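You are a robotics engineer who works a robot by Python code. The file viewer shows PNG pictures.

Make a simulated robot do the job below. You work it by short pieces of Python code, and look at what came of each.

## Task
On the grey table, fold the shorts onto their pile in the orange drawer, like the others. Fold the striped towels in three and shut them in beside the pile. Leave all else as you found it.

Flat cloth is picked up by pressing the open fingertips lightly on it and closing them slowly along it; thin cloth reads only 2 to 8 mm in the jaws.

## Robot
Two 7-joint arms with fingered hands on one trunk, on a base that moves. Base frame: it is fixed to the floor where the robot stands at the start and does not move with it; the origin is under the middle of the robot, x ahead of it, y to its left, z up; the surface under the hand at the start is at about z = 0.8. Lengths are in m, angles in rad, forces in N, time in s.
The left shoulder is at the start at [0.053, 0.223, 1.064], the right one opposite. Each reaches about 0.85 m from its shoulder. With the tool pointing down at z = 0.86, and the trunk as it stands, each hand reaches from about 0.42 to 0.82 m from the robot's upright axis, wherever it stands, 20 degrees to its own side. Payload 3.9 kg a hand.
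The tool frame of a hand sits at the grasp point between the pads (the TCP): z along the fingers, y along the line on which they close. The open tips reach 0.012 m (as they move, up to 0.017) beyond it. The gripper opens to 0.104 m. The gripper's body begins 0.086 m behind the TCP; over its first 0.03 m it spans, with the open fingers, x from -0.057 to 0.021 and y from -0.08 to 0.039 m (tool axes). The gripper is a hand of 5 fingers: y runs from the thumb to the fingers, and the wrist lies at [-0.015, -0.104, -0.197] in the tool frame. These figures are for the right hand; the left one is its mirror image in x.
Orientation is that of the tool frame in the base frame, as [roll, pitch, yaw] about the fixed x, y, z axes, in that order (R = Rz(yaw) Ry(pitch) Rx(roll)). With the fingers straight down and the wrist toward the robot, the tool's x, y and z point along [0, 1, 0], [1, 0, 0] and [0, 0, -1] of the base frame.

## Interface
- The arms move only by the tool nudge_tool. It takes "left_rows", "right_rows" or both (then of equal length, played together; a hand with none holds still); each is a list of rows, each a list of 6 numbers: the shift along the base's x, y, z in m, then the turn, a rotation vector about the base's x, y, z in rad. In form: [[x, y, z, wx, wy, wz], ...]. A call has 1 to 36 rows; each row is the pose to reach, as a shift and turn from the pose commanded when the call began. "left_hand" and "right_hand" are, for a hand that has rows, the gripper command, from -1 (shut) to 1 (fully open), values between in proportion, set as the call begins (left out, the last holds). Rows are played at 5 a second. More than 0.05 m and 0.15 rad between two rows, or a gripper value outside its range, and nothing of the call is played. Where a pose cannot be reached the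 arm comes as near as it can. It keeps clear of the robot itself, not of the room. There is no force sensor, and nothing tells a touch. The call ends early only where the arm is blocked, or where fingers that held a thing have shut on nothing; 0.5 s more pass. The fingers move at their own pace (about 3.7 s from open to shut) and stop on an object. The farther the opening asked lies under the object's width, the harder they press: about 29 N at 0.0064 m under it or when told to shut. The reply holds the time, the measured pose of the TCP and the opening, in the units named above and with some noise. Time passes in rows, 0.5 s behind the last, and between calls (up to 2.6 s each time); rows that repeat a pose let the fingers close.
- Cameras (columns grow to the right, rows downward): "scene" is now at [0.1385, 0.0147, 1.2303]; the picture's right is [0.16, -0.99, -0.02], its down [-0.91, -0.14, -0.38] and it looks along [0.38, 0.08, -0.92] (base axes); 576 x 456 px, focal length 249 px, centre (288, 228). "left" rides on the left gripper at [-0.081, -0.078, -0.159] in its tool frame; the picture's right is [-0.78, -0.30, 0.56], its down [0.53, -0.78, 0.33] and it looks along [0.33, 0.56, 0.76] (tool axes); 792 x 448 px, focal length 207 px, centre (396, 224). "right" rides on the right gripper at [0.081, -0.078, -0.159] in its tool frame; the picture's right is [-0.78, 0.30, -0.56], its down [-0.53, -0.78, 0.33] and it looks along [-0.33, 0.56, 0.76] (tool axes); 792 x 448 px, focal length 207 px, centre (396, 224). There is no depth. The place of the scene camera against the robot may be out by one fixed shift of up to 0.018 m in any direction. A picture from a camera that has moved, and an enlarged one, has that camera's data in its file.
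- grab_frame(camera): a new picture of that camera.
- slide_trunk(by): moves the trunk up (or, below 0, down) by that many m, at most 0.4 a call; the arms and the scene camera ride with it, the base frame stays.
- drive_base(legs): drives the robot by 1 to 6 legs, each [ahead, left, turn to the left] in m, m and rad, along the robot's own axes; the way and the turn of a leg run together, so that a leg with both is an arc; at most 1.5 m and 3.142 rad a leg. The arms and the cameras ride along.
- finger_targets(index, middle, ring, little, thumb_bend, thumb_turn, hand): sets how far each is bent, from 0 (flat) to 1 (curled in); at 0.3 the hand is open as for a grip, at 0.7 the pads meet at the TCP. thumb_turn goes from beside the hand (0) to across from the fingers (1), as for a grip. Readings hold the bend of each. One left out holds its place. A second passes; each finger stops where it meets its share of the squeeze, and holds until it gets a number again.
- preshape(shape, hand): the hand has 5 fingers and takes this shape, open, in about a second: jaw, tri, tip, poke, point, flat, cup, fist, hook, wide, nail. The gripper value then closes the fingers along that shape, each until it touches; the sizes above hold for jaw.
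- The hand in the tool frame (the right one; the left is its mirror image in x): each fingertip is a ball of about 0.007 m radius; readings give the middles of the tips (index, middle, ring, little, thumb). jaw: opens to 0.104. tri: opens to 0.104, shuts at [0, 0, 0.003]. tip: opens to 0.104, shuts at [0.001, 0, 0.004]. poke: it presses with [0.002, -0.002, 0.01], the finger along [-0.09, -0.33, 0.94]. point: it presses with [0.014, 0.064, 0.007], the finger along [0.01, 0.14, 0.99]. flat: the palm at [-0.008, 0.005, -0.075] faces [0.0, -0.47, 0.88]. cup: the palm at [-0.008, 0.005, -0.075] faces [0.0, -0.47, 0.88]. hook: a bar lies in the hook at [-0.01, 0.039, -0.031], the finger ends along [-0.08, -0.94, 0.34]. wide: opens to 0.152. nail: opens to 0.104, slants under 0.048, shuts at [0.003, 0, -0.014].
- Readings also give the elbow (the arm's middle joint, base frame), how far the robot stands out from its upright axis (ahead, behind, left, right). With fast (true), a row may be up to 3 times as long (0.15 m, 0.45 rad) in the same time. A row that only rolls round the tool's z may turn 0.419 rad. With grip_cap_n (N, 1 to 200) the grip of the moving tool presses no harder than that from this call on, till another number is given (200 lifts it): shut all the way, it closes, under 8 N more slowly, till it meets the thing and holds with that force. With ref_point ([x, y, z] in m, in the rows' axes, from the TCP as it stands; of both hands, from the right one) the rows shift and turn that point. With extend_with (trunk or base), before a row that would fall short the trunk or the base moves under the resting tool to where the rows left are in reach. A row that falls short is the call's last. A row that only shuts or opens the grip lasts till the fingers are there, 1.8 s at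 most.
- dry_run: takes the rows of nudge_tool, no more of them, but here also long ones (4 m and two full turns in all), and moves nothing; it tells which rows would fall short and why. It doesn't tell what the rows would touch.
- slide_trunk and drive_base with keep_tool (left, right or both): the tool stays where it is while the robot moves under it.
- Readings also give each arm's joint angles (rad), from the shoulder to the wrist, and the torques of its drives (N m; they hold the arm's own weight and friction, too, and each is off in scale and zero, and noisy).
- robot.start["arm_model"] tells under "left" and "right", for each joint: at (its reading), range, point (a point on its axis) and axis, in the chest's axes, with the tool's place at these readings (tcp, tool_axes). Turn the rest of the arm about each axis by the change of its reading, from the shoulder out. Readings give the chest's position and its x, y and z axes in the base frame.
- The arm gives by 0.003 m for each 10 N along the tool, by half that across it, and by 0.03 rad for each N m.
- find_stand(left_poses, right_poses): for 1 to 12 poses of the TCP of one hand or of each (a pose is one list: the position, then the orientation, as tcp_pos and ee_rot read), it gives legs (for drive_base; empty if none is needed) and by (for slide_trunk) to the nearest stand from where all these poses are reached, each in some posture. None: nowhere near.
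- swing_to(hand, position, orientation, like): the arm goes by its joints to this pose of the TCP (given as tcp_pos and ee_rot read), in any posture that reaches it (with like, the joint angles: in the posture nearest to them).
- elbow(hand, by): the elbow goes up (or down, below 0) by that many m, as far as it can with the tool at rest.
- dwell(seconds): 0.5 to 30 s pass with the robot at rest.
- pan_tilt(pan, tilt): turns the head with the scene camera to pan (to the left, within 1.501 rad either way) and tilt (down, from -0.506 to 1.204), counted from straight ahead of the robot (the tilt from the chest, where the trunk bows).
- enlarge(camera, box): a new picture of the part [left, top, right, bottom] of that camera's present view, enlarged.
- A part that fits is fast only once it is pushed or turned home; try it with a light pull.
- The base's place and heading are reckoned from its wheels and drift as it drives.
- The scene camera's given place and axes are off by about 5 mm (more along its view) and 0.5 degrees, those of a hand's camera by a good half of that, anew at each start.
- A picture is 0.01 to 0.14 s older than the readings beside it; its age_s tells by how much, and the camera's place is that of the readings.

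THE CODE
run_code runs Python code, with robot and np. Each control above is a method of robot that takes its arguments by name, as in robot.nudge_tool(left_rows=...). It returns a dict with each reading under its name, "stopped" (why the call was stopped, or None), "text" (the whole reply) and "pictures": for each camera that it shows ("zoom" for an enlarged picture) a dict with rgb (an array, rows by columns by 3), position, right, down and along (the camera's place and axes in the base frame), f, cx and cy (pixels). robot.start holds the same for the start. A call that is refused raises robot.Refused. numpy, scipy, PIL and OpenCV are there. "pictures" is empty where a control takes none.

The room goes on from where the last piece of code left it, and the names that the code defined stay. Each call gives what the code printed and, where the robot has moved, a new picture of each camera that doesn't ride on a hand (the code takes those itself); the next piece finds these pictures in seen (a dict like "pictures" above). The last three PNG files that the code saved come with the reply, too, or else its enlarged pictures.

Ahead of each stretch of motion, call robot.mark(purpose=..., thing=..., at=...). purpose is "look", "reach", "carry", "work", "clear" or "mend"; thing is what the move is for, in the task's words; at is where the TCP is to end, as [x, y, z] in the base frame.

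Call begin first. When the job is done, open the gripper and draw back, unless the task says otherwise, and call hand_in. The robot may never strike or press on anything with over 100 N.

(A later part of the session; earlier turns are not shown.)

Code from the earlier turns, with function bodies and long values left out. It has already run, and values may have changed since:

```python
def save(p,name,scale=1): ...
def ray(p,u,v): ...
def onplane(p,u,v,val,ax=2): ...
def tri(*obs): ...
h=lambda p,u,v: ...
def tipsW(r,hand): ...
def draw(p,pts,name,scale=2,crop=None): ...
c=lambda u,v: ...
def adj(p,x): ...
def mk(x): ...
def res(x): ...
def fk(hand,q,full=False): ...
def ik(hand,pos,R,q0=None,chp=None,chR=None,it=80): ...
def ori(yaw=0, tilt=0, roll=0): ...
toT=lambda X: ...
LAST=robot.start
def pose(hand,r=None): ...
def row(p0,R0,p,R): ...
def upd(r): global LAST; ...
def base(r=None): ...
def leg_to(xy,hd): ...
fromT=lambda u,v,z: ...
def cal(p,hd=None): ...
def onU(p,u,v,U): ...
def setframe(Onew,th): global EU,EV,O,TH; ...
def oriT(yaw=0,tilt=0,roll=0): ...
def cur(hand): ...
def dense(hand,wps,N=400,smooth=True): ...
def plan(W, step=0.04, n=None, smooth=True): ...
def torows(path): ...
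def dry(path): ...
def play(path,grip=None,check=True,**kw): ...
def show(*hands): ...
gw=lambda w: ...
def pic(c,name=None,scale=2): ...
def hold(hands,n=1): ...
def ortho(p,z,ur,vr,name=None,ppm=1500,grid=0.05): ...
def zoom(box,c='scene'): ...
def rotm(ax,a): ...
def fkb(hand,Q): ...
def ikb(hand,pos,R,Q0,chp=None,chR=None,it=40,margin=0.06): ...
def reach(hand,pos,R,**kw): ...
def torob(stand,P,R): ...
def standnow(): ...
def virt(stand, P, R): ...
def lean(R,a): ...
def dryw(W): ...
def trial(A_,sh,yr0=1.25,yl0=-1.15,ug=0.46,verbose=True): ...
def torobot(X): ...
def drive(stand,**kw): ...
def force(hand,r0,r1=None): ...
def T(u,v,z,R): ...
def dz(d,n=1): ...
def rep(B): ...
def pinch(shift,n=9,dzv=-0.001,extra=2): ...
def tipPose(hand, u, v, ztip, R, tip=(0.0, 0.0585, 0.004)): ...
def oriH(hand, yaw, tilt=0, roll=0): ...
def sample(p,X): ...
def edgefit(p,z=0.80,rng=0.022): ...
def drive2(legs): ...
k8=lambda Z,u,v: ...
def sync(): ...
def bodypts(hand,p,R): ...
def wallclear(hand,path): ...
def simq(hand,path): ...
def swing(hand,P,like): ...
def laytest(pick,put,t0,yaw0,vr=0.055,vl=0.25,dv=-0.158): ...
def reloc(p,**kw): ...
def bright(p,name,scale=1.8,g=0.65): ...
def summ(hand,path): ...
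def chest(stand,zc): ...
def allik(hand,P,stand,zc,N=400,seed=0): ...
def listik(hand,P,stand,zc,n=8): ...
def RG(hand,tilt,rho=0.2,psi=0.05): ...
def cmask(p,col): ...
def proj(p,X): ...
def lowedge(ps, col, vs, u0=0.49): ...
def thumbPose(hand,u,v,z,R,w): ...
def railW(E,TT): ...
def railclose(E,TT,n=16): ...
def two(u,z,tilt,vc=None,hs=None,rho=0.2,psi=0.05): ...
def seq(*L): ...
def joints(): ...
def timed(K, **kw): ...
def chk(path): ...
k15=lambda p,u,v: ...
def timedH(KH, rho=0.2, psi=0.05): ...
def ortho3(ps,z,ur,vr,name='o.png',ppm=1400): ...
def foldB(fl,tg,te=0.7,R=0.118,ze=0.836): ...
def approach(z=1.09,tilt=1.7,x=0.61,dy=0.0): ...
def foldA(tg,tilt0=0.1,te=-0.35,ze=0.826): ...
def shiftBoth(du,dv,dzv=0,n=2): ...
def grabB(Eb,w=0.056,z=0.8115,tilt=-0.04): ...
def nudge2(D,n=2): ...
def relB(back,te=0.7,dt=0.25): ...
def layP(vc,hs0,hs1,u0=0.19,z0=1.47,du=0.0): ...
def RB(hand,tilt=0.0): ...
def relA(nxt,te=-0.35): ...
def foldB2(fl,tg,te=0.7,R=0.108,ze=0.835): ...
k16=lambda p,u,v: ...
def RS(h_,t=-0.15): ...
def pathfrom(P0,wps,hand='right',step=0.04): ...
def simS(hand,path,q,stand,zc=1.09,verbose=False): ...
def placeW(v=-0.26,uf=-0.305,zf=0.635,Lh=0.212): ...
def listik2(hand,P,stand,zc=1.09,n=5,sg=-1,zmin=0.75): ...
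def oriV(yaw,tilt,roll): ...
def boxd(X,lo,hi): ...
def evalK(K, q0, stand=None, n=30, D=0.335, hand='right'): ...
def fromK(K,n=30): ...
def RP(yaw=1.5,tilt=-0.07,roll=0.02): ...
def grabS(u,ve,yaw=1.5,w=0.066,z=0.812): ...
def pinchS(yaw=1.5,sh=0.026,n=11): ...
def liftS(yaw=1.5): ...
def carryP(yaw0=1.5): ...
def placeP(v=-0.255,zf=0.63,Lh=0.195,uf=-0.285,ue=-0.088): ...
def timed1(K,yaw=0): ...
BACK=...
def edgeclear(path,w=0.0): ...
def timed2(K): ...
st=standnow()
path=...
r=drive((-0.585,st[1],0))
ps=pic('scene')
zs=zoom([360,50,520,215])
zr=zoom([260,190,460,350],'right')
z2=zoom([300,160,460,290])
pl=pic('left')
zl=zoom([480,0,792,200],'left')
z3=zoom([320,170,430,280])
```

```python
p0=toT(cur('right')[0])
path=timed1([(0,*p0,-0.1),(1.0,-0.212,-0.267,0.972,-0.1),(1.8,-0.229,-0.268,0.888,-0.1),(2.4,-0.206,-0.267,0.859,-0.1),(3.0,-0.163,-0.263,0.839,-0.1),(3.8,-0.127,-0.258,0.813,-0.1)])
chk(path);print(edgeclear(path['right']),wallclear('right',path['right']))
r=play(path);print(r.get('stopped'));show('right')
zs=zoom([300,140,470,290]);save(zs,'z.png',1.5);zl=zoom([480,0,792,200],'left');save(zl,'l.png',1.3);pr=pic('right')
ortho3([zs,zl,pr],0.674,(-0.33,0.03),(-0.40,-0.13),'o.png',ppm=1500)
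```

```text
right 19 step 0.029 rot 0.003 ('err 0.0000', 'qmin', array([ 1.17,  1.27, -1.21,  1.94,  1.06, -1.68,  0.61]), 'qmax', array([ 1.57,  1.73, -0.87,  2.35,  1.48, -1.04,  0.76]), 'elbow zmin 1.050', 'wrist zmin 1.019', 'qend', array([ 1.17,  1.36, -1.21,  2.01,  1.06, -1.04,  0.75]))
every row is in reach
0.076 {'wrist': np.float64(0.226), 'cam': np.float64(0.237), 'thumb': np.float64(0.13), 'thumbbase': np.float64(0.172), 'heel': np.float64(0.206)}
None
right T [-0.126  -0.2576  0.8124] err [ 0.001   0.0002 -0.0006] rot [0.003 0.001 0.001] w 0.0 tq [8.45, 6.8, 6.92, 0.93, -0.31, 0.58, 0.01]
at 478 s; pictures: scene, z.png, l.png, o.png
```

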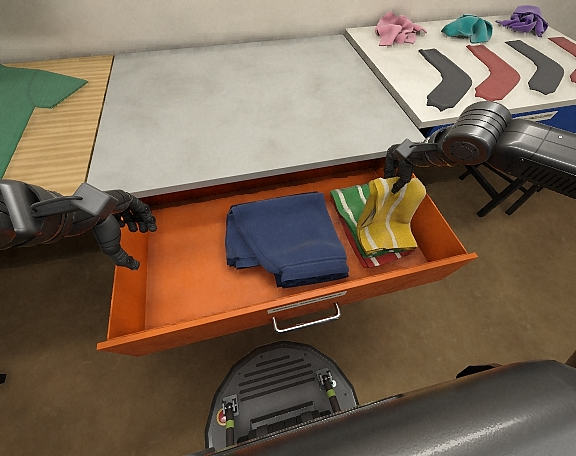

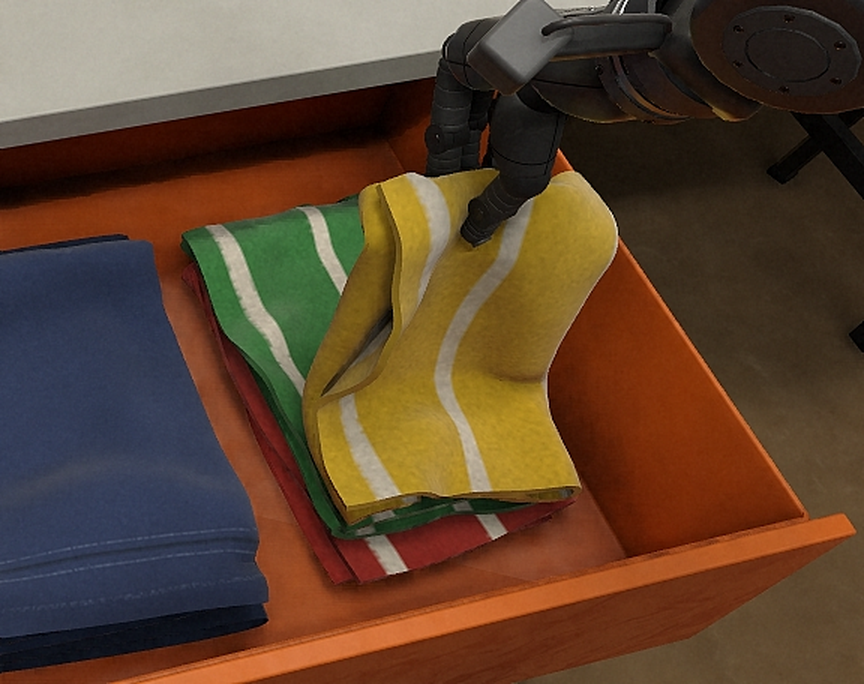

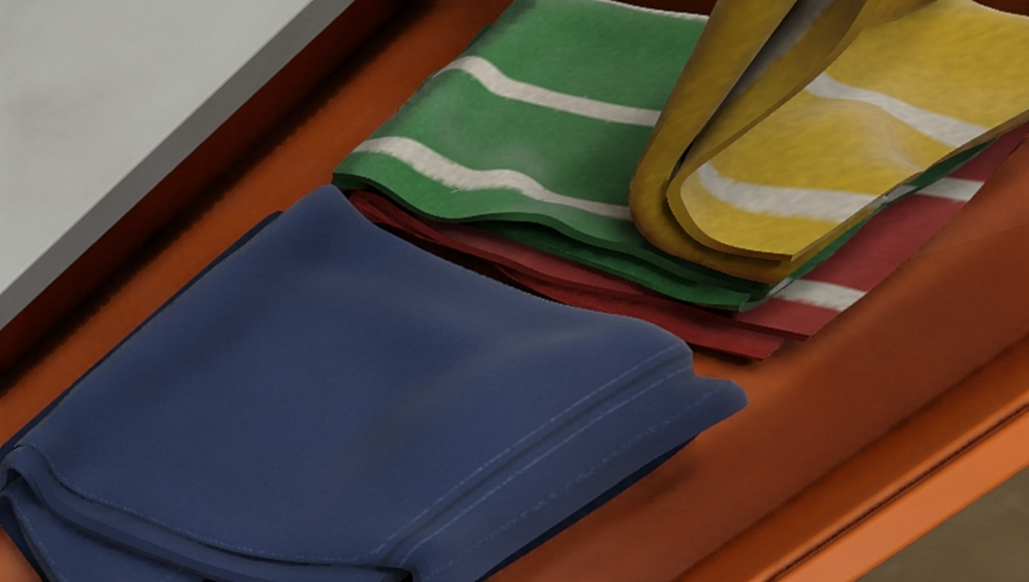

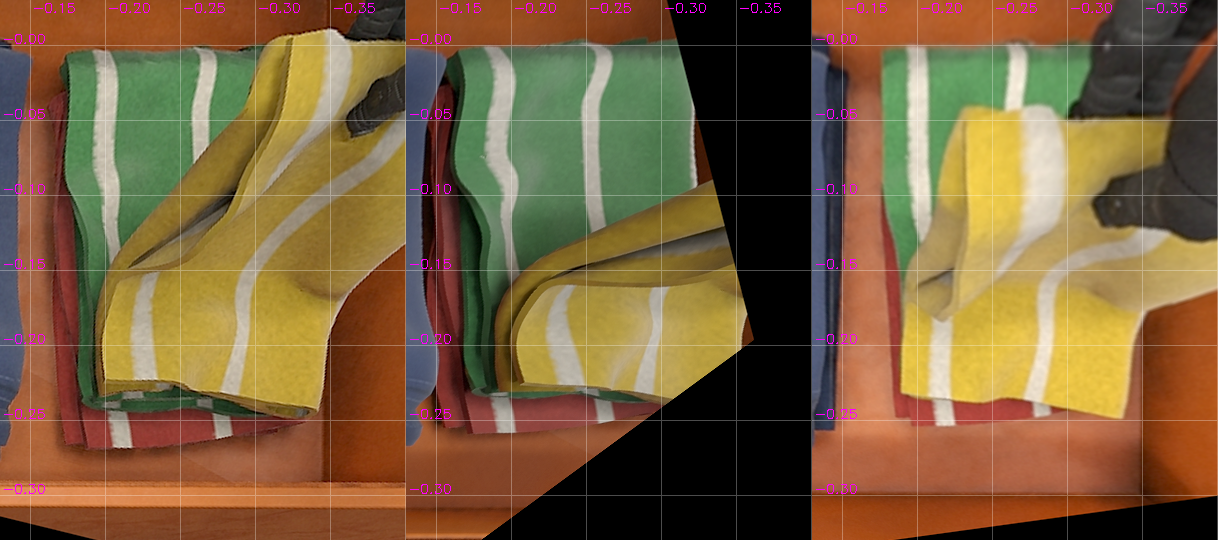

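```python
p0=toT(cur('right')[0])
path=timed2([(0,*p0,-0.1,0),(0.9,-0.095,-0.253,0.781,0.02,-0.03),(1.7,-0.066,-0.248,0.737,0.2,-0.11),(2.8,-0.041,-0.244,0.701,0.36,-0.2)])
chk(path);print(edgeclear(path['right']),edgeclear(path['right'][-1:],0.062),wallclear('right',path['right']))
assert edgeclear(path['right'])>0.009
r=play(path);print(r.get('stopped'));show('right')
zs=zoom([300,140,470,290]);save(zs,'z.png',1.5);zl=zoom([480,0,792,200],'left');save(zl,'l.png',1.3);pr=pic('right','r.png',1.5)
```

```text
right 14 step 0.014 rot 0.051 ('err 0.0000', 'qmin', array([ 0.81,  1.09, -1.28,  1.8 , -0.04, -1.03,  0.76]), 'qmax', array([ 1.19,  1.37, -1.23,  2.01,  1.05, -0.8 ,  1.56]), 'elbow zmin 0.960', 'wrist zmin 0.849', 'qend', array([ 0.81,  1.09, -1.23,  1.8 , -0.04, -0.84,  1.56]))
every row is in reach
0.019 0.01 {'wrist': np.float64(0.109), 'cam': np.float64(0.183), 'thumb': np.float64(0.191), 'thumbbase': np.float64(0.199), 'heel': np.float64(0.181)}
None
right T [-0.0403 -0.2438  0.7006] err [ 0.0007  0.0001 -0.0004] rot [-0.001  0.004 -0.   ] w 0.0 tq [10.62, 7.84, 6.58, 2.25, -0.76, 0.05, 0.04]
at 481 s; pictures: scene, z.png, l.png, r.png
```

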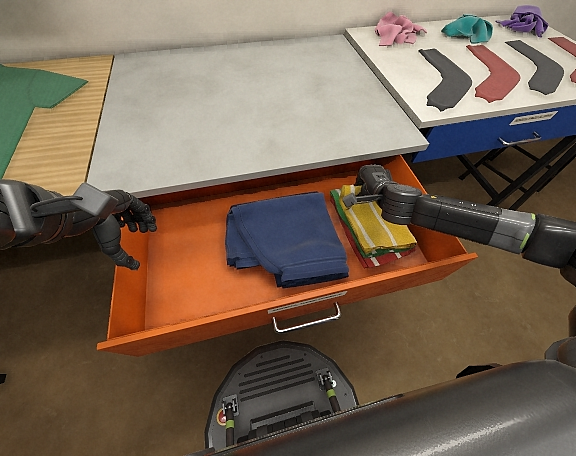

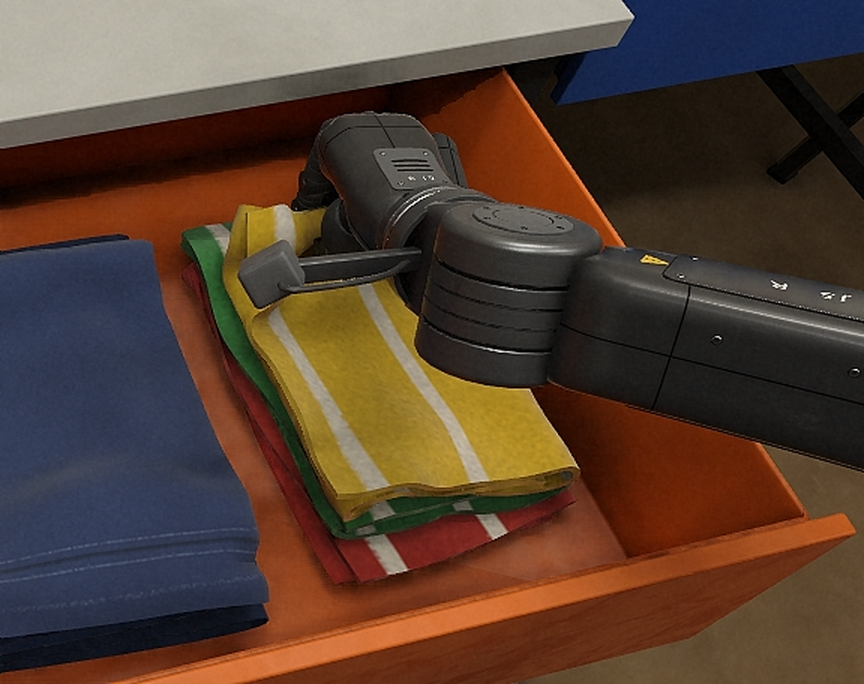

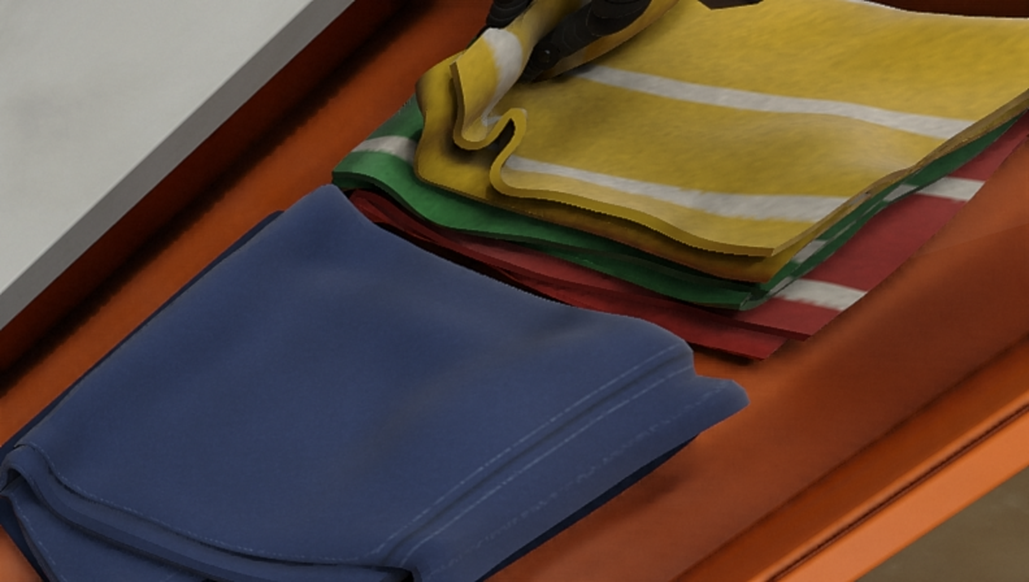

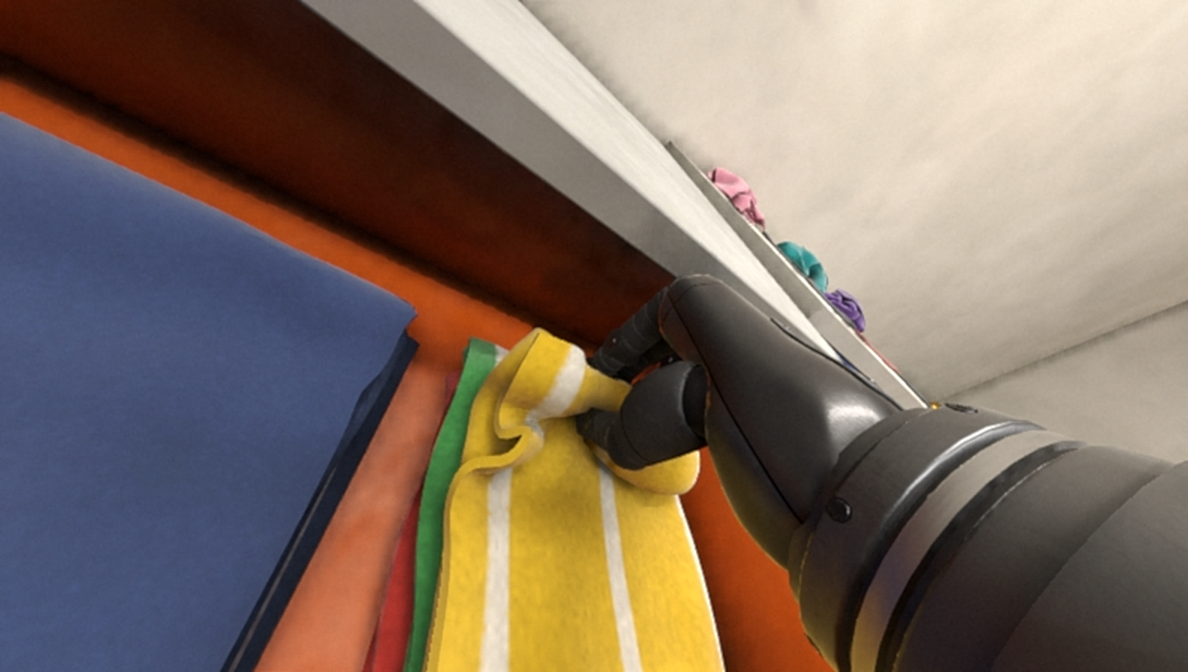

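```python
zr=zoom([290,190,520,380],'right');save(zr,'r.png',1.4)
zl=zoom([540,0,720,100],'left');save(zl,'l.png',1.4)
zs=zoom([335,160,415,225]);save(bright(zs) if False else zs,'z.png',1.5)
```

```text
at 481 s; pictures: r.png, l.png, z.png
```

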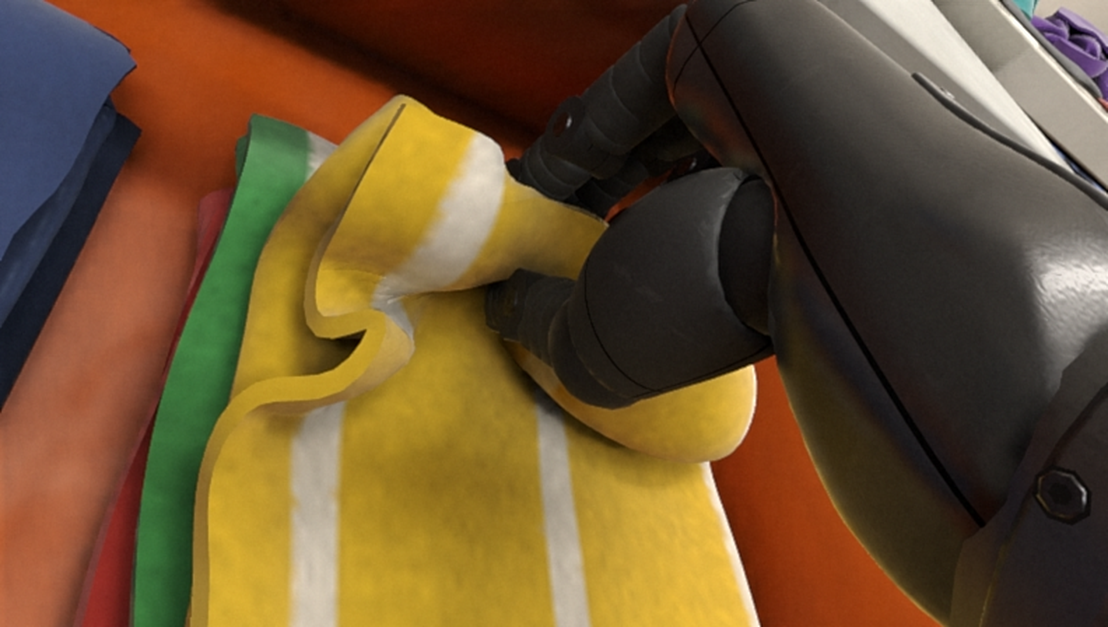

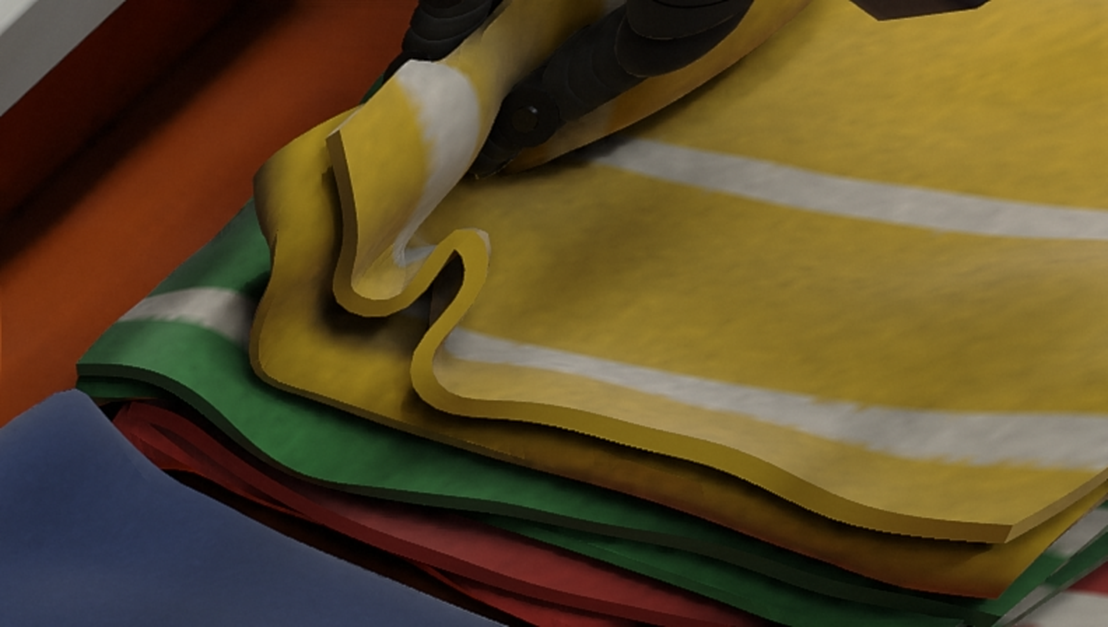

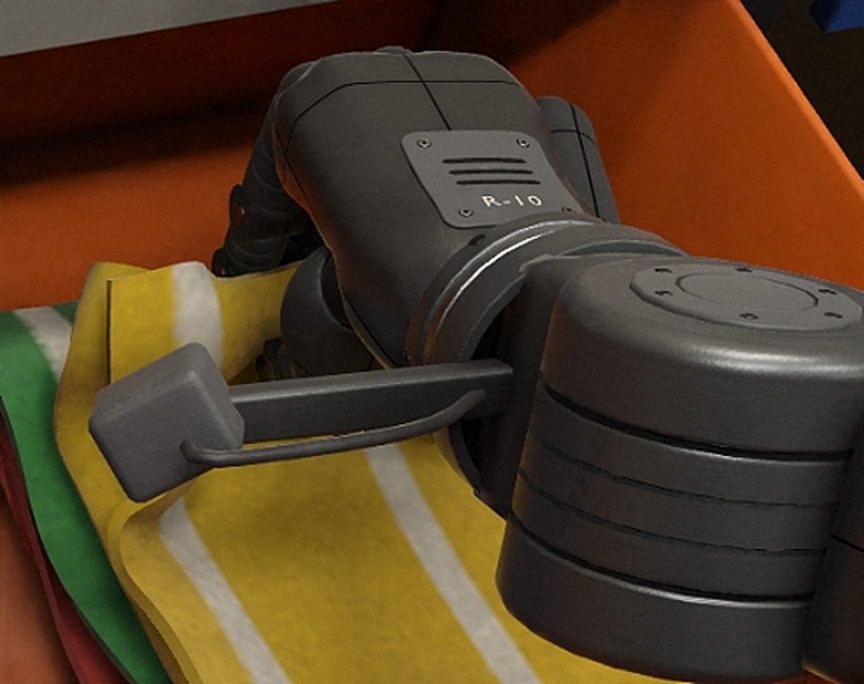

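```python
print(toT(onplane(zr,710/1.4,458/1.4,0.705)),toT(onplane(zr,750/1.4,375/1.4,0.705)))
BACK0=BACK.copy()
def edgeclear2(path,w=0.0):
    global BACK
    out=[]
    for x in (0.012,0,-0.045):
        BACK=BACK0.copy();BACK[1:,0]=x;out.append(edgeclear(path,w))
    BACK=BACK0.copy();return min(out)
p0=toT(cur('right')[0])
path=timed2([(0,*p0,0.36,-0.2),(1.2,-0.040,-0.246,0.700,0.35,0.08)])
chk(path);print(edgeclear2(path['right']),edgeclear2(path['right'][-1:],0.055))
assert edgeclear2(path['right'])>0.008
r=play(path);print(r.get('stopped'));show('right')
zr=zoom([290,190,520,380],'right');save(zr,'r.png',1.4)
zl=zoom([540,0,720,100],'left');save(zl,'l.png',1.4)
zs=zoom([335,160,415,225]);save(zs,'z.png',1.5)
```

```text
[-0.0909 -0.2997  0.705 ] [-0.0621 -0.3301  0.705 ]
right 6 step 0.001 rot 0.067 ('err 0.0000', 'qmin', array([ 0.78,  1.09, -1.27,  1.72, -0.03, -0.81,  1.38]), 'qmax', array([ 0.84,  1.16, -1.2 ,  1.8 ,  0.05, -0.46,  1.53]), 'elbow zmin 0.959', 'wrist zmin 0.849', 'qend', array([ 0.84,  1.16, -1.27,  1.72,  0.05, -0.46,  1.38]))
every row is in reach
0.013 0.008
None
right T [-0.0395 -0.246   0.6994] err [ 0.0005 -0.     -0.0006] rot [-0.003  0.001  0.002] w 0.0 tq [10.6, 8.91, 6.32, 1.52, -0.43, 0.3, 0.02]
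at 483 s; pictures: scene, r.png, l.png, z.png
```

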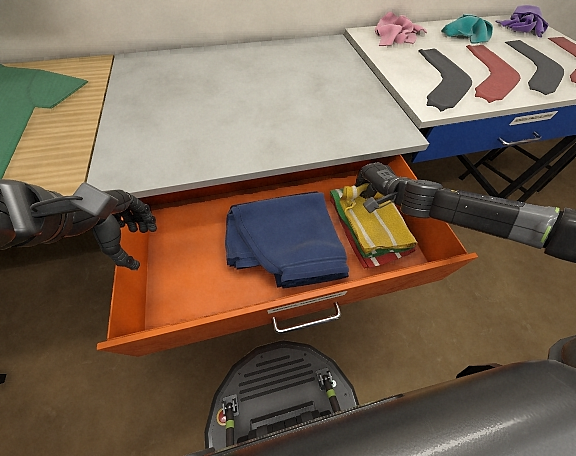

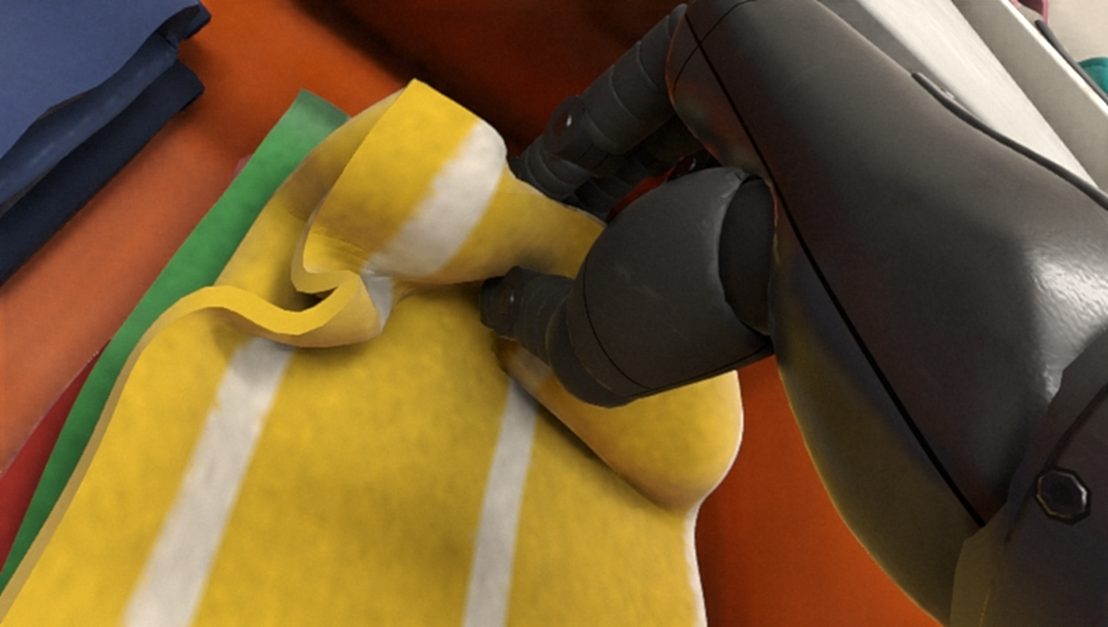

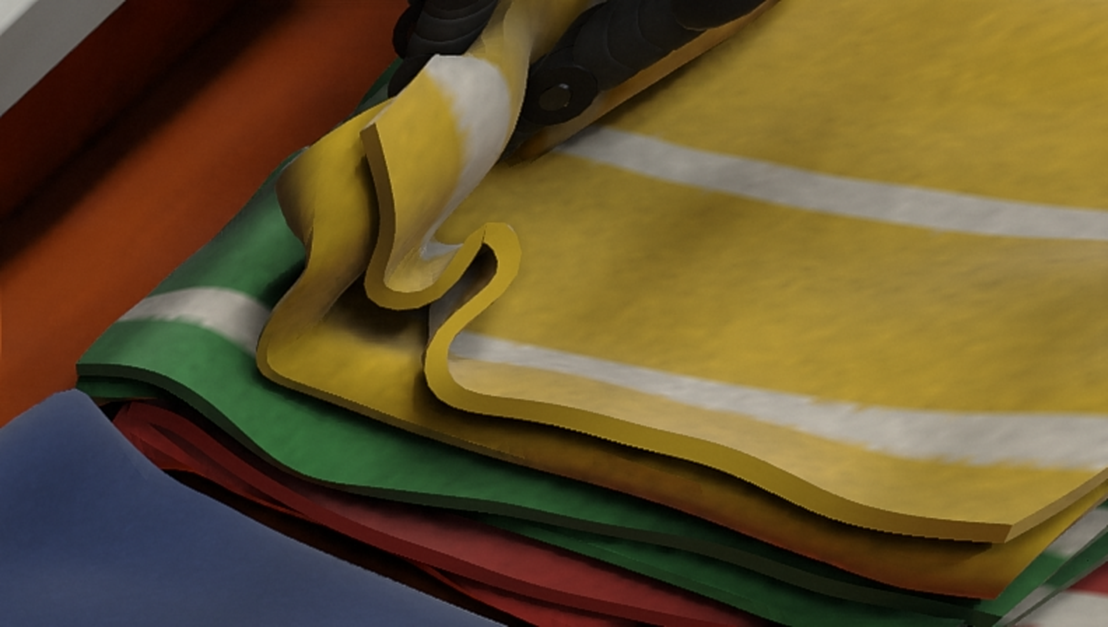

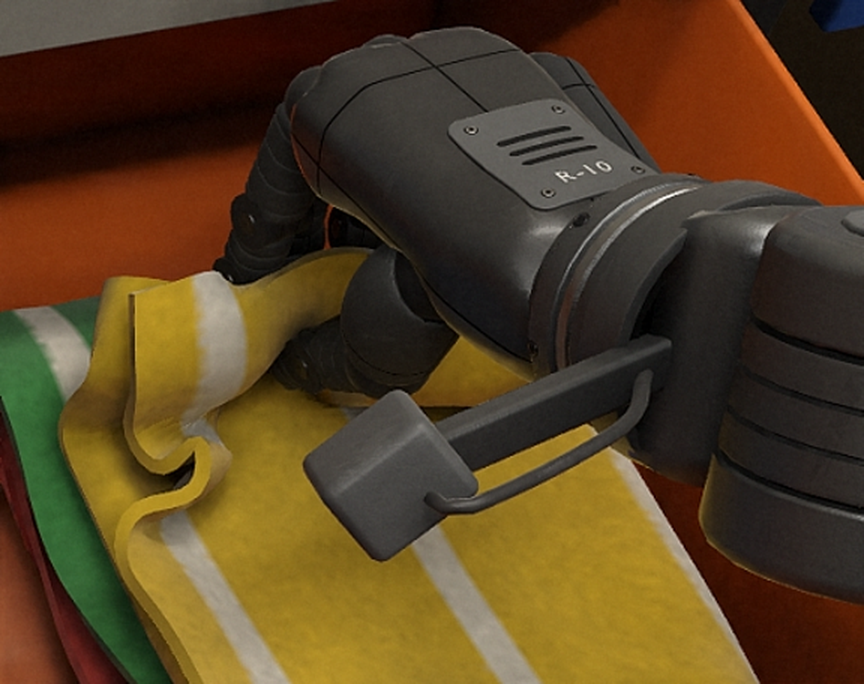

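```python
robot.mark(purpose='clear',thing='yellow striped towel',at=list(map(float,fromT(-0.047,-0.246,0.718))))
p0=toT(cur('right')[0])
path=timed2([(0,*p0,0.35,0.08),(0.8,-0.040,-0.246,0.704,0.37,-0.02),(2.2,-0.047,-0.246,0.718,0.42,-0.08)])
print(edgeclear2(path['right'][:4],0.025),edgeclear2(path['right'],0.06));assert edgeclear2(path['right'],0.06)>0.006
r=play(path,{'right':gw(0.06)});print(r.get('stopped'));show('right');print(LAST['right_bend'])
zs=zoom([300,140,470,290]);save(zs,'z.png',1.5);zl=zoom([480,0,792,200],'left');save(zl,'l.png',1.3);pr=pic('right','r.png',1.5)
```

```text
0.011 0.005
Traceback (most recent call last):
  File "code203", line 4, in <module>
    print(edgeclear2(path['right'][:4],0.025),edgeclear2(path['right'],0.06));assert edgeclear2(path['right'],0.06)>0.006
                                                                                     ^^^^^^^^^^^^^^^^^^^^^^^^^^^^^^^^^^^^
AssertionError
at 483 s; pictures: none, as the robot has not moved
```

```python
path=timed2([(0,*p0,0.35,0.08),(0.8,-0.0405,-0.246,0.703,0.38,-0.02),(2.2,-0.052,-0.246,0.717,0.44,-0.08)])
print(edgeclear2(path['right'][:4],0.025),edgeclear2(path['right'],0.058));assert edgeclear2(path['right'],0.058)>0.006
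r=play(path,{'right':gw(0.058)});print(r.get('stopped'));show('right');print(LAST['right_bend'])
zs=zoom([300,140,470,290]);save(zs,'z.png',1.5);zl=zoom([480,0,792,200],'left');save(zl,'l.png',1.3);pr=pic('right','r.png',1.5)
```

```text
0.011 0.007
None
right T [-0.0508 -0.2459  0.7165] err [ 0.0012 -0.0001 -0.0005] rot [-0.004  0.001 -0.001] w 0.0577 tq [8.47, 9.94, 6.58, 2.57, -0.77, -0.06, 0.08]
[0.47, 0.47, 0.48, 0.48, 0.5, 1.0]
at 485 s; pictures: scene, z.png, l.png, r.png
```

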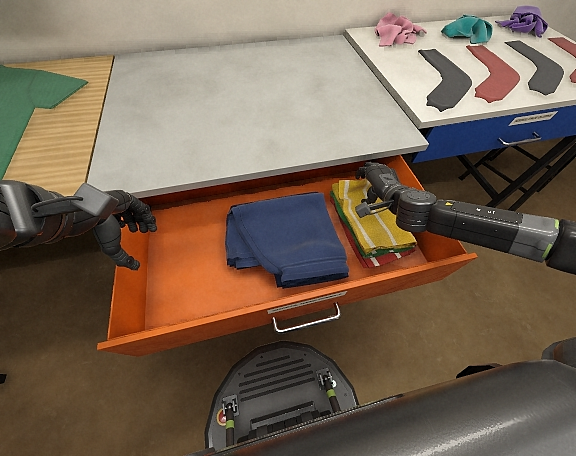

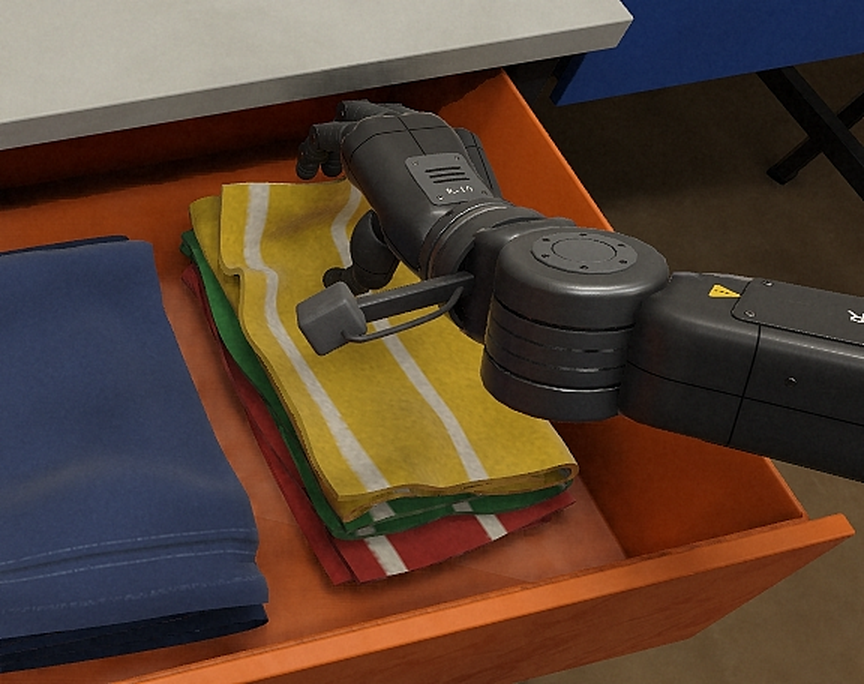

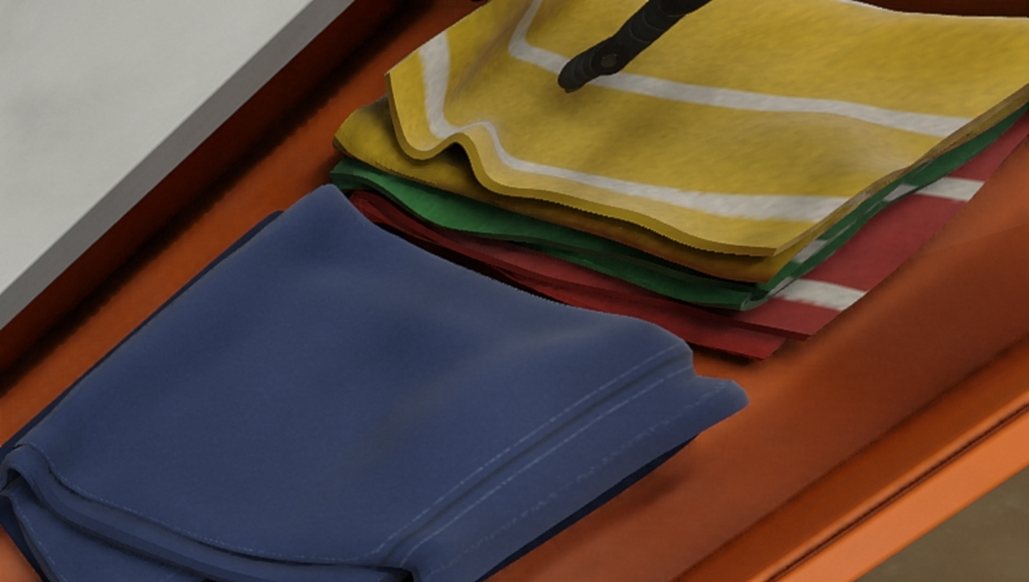

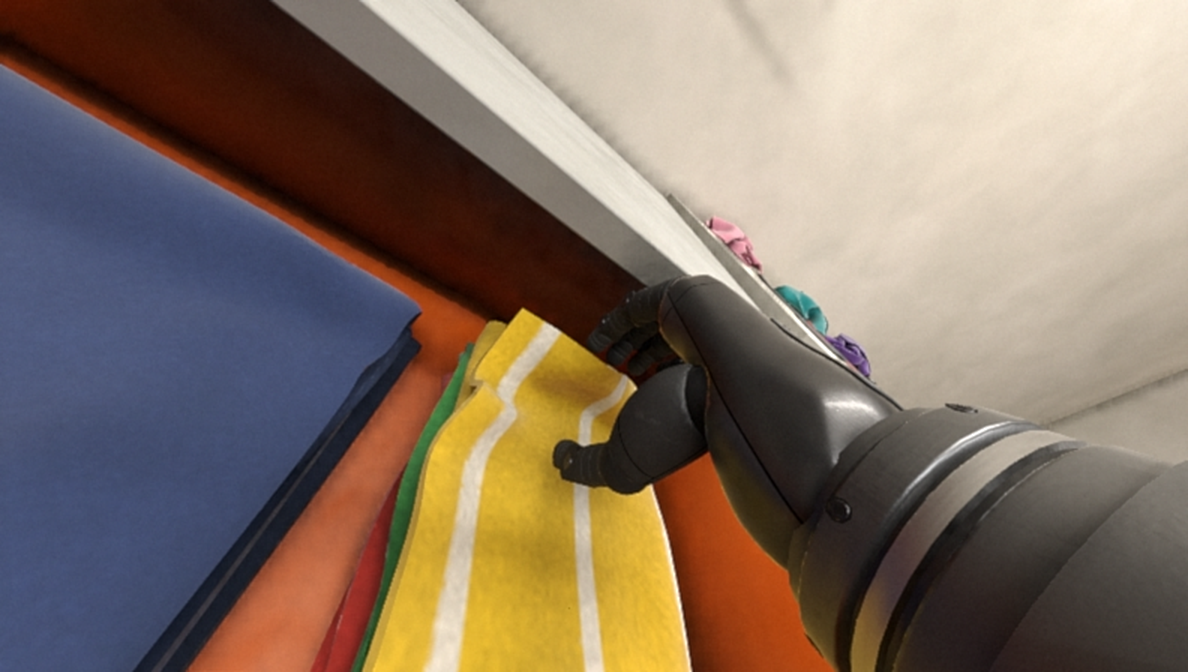

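```python
zr=zoom([300,185,470,330],'right');save(zr,'r.png',1.4)
zl=zoom([570,0,700,80],'left');save(zl,'l.png',1.4)
zs=zoom([325,160,405,220]);save(zs,'z.png',1.5)
print([toT(x) for x in tipsW(LAST,'right')])
```

```text
[array([-0.0164, -0.2421,  0.7285]), array([-0.0172, -0.2591,  0.728 ]), array([-0.0192, -0.2757,  0.732 ]), array([-0.0253, -0.2906,  0.7432]), array([-0.0835, -0.2425,  0.6993])]
at 485 s; pictures: r.png, l.png, z.png
```

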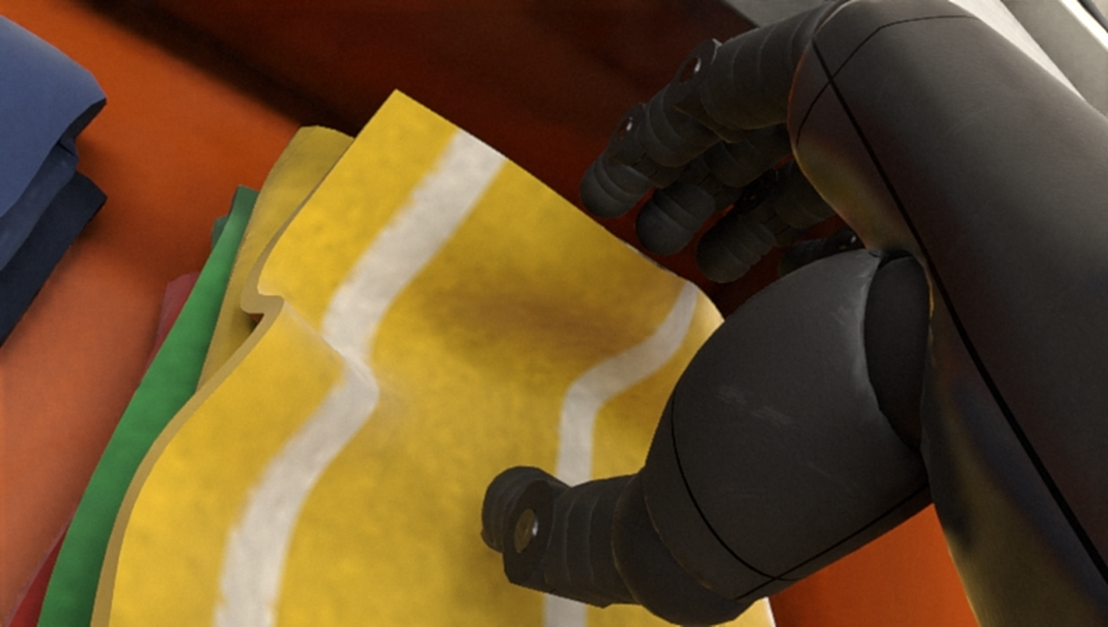

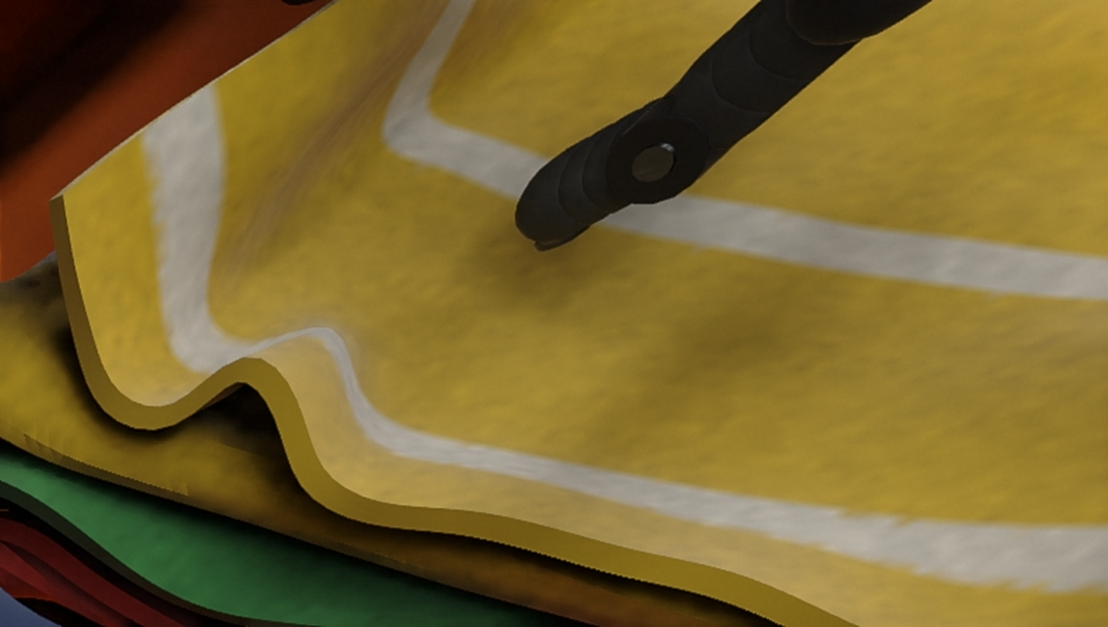

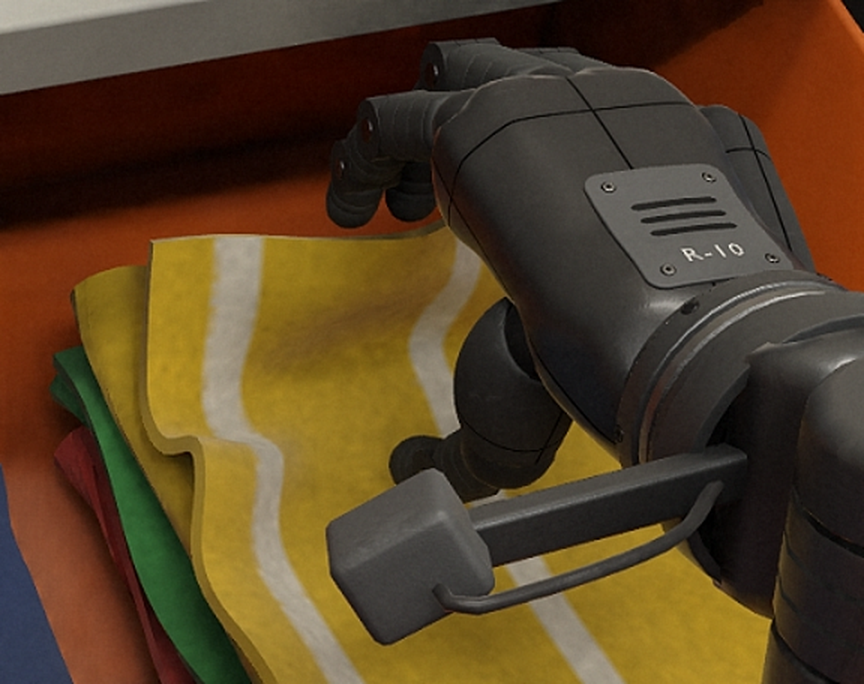

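```python
def t3(a,b,c):
    ob=[(p_,x[0]/s_,x[1]/s_) for p_,x,s_ in ((zr,a,1.4),(zl,b,1.4),(zs,c,1.5)) if x]
    x,e=tri(*ob);return toT(x),e
print('corner',t3((397,91),(57,197),(152,240)))
print('stripe1 end',t3((480,143),(180,104),(239,236)))
print('stripe2 end',t3((692,285),None,(464,238)))
print('stripe2 root',t3((580,395),(410,125),(428,345)))
print('hump',t3((278,300),(245,368),(195,445)))
print('lower corner',t3((302,128),None,(75,292)))
```

```text
corner (array([-0.0026, -0.1933,  0.7147]), [0.0017, 0.0008, 0.0022])
stripe1 end (array([-0.0101, -0.2148,  0.7192]), [0.0023, 0.0009, 0.0022])
stripe2 end (array([-0.0292, -0.2714,  0.7257]), [0.0018, 0.0018])
stripe2 root (array([-0.0262, -0.2772,  0.6758]), [0.0026, 0.0005, 0.0023])
hump (array([-0.0604, -0.1877,  0.6979]), [0.0016, 0.001, 0.0022])
lower corner (array([ 0.0057, -0.1808,  0.6863]), [0.0012, 0.0012])
at 485 s; pictures: none, as the robot has not moved
```

```python
p0=toT(cur('right')[0])
path=timed2([(0,*p0,0.44,-0.08),(0.8,-0.058,-0.246,0.726,0.56,-0.08),(1.4,-0.08,-0.246,0.737,0.58,-0.06),(2.2,-0.115,-0.246,0.745,0.56,-0.04)])
tp=np.array(LAST['right_fingertips'])
for p_,R_ in path['right']:
    print(toT(p_),edgeclear2([(p_,R_)],0.058),[tuple(toT(p_+R_@tp[i])[[0,2]].round(3)) for i in (1,2,4)])
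chk(path);print(wallclear('right',path['right']))
```

```text
[-0.0522 -0.246   0.7177] 0.015 [(np.float64(-0.019), np.float64(0.73)), (np.float64(-0.021), np.float64(0.734)), (np.float64(-0.085), np.float64(0.7))]
[-0.0529 -0.246   0.7197] 0.016 [(np.float64(-0.02), np.float64(0.733)), (np.float64(-0.022), np.float64(0.737)), (np.float64(-0.085), np.float64(0.701))]
[-0.0547 -0.246   0.7226] 0.019 [(np.float64(-0.022), np.float64(0.737)), (np.float64(-0.025), np.float64(0.741)), (np.float64(-0.086), np.float64(0.703))]
[-0.058 -0.246  0.726] 0.022 [(np.float64(-0.026), np.float64(0.742)), (np.float64(-0.029), np.float64(0.745)), (np.float64(-0.088), np.float64(0.705))]
[-0.0632 -0.246   0.7297] 0.027 [(np.float64(-0.031), np.float64(0.746)), (np.float64(-0.034), np.float64(0.75)), (np.float64(-0.093), np.float64(0.708))]
[-0.0705 -0.246   0.7334] 0.033 [(np.float64(-0.039), np.float64(0.75)), (np.float64(-0.041), np.float64(0.754)), (np.float64(-0.1), np.float64(0.712))]
[-0.08  -0.246  0.737] 0.04 [(np.float64(-0.048), np.float64(0.753)), (np.float64(-0.05), np.float64(0.757)), (np.float64(-0.11), np.float64(0.715))]
[-0.0915 -0.246   0.7402] 0.051 [(np.float64(-0.059), np.float64(0.756)), (np.float64(-0.061), np.float64(0.76)), (np.float64(-0.122), np.float64(0.719))]
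[-0.1029 -0.246   0.7427] 0.062 [(np.float64(-0.071), np.float64(0.758)), (np.float64(-0.073), np.float64(0.762)), (np.float64(-0.133), np.float64(0.721))]
[-0.1115 -0.246   0.7444] 0.07 [(np.float64(-0.079), np.float64(0.76)), (np.float64(-0.081), np.float64(0.764)), (np.float64(-0.142), np.float64(0.723))]
[-0.115 -0.246  0.745] 0.073 [(np.float64(-0.083), np.float64(0.761)), (np.float64(-0.084), np.float64(0.764)), (np.float64(-0.146), np.float64(0.724))]
right 11 step 0.012 rot 0.040 ('err 0.0000', 'qmin', array([ 0.51,  1.17, -1.17,  1.86, -0.55, -0.77,  1.64]), 'qmax', array([ 0.71,  1.35, -1.11,  2.08, -0.22, -0.7 ,  1.92]), 'elbow zmin 0.967', 'wrist zmin 0.837', 'qend', array([ 0.51,  1.35, -1.12,  2.08, -0.55, -0.77,  1.92]))
every row is in reach
{'wrist': np.float64(0.036), 'cam': np.float64(0.086), 'thumb': np.float64(0.205), 'thumbbase': np.float64(0.143), 'heel': np.float64(0.098)}
at 485 s; pictures: scene
```

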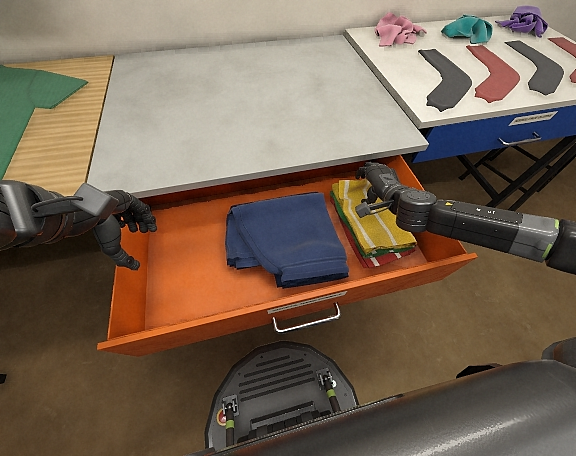

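```python
path=timed2([(0,*p0,0.44,-0.08),(0.8,-0.058,-0.246,0.726,0.55,-0.08),(1.3,-0.076,-0.248,0.736,0.56,-0.08),(2.0,-0.105,-0.252,0.745,0.52,-0.08)])
r=play(path);print(r.get('stopped'));show('right')
zs=zoom([325,160,425,235]);save(zs,'z.png',1.5);zl=zoom([540,0,740,120],'left');save(zl,'l.png',1.3);zr=zoom([290,170,500,340],'right');save(zr,'r.png',1.4)
```

```text
None
right T [-0.1041 -0.2517  0.7447] err [ 0.0009  0.0002 -0.0003] rot [ 0.002 -0.002 -0.001] w 0.0577 tq [7.23, 10.7, 5.77, 2.13, -0.77, -0.28, 0.06]
at 488 s; pictures: scene, z.png, l.png, r.png
```

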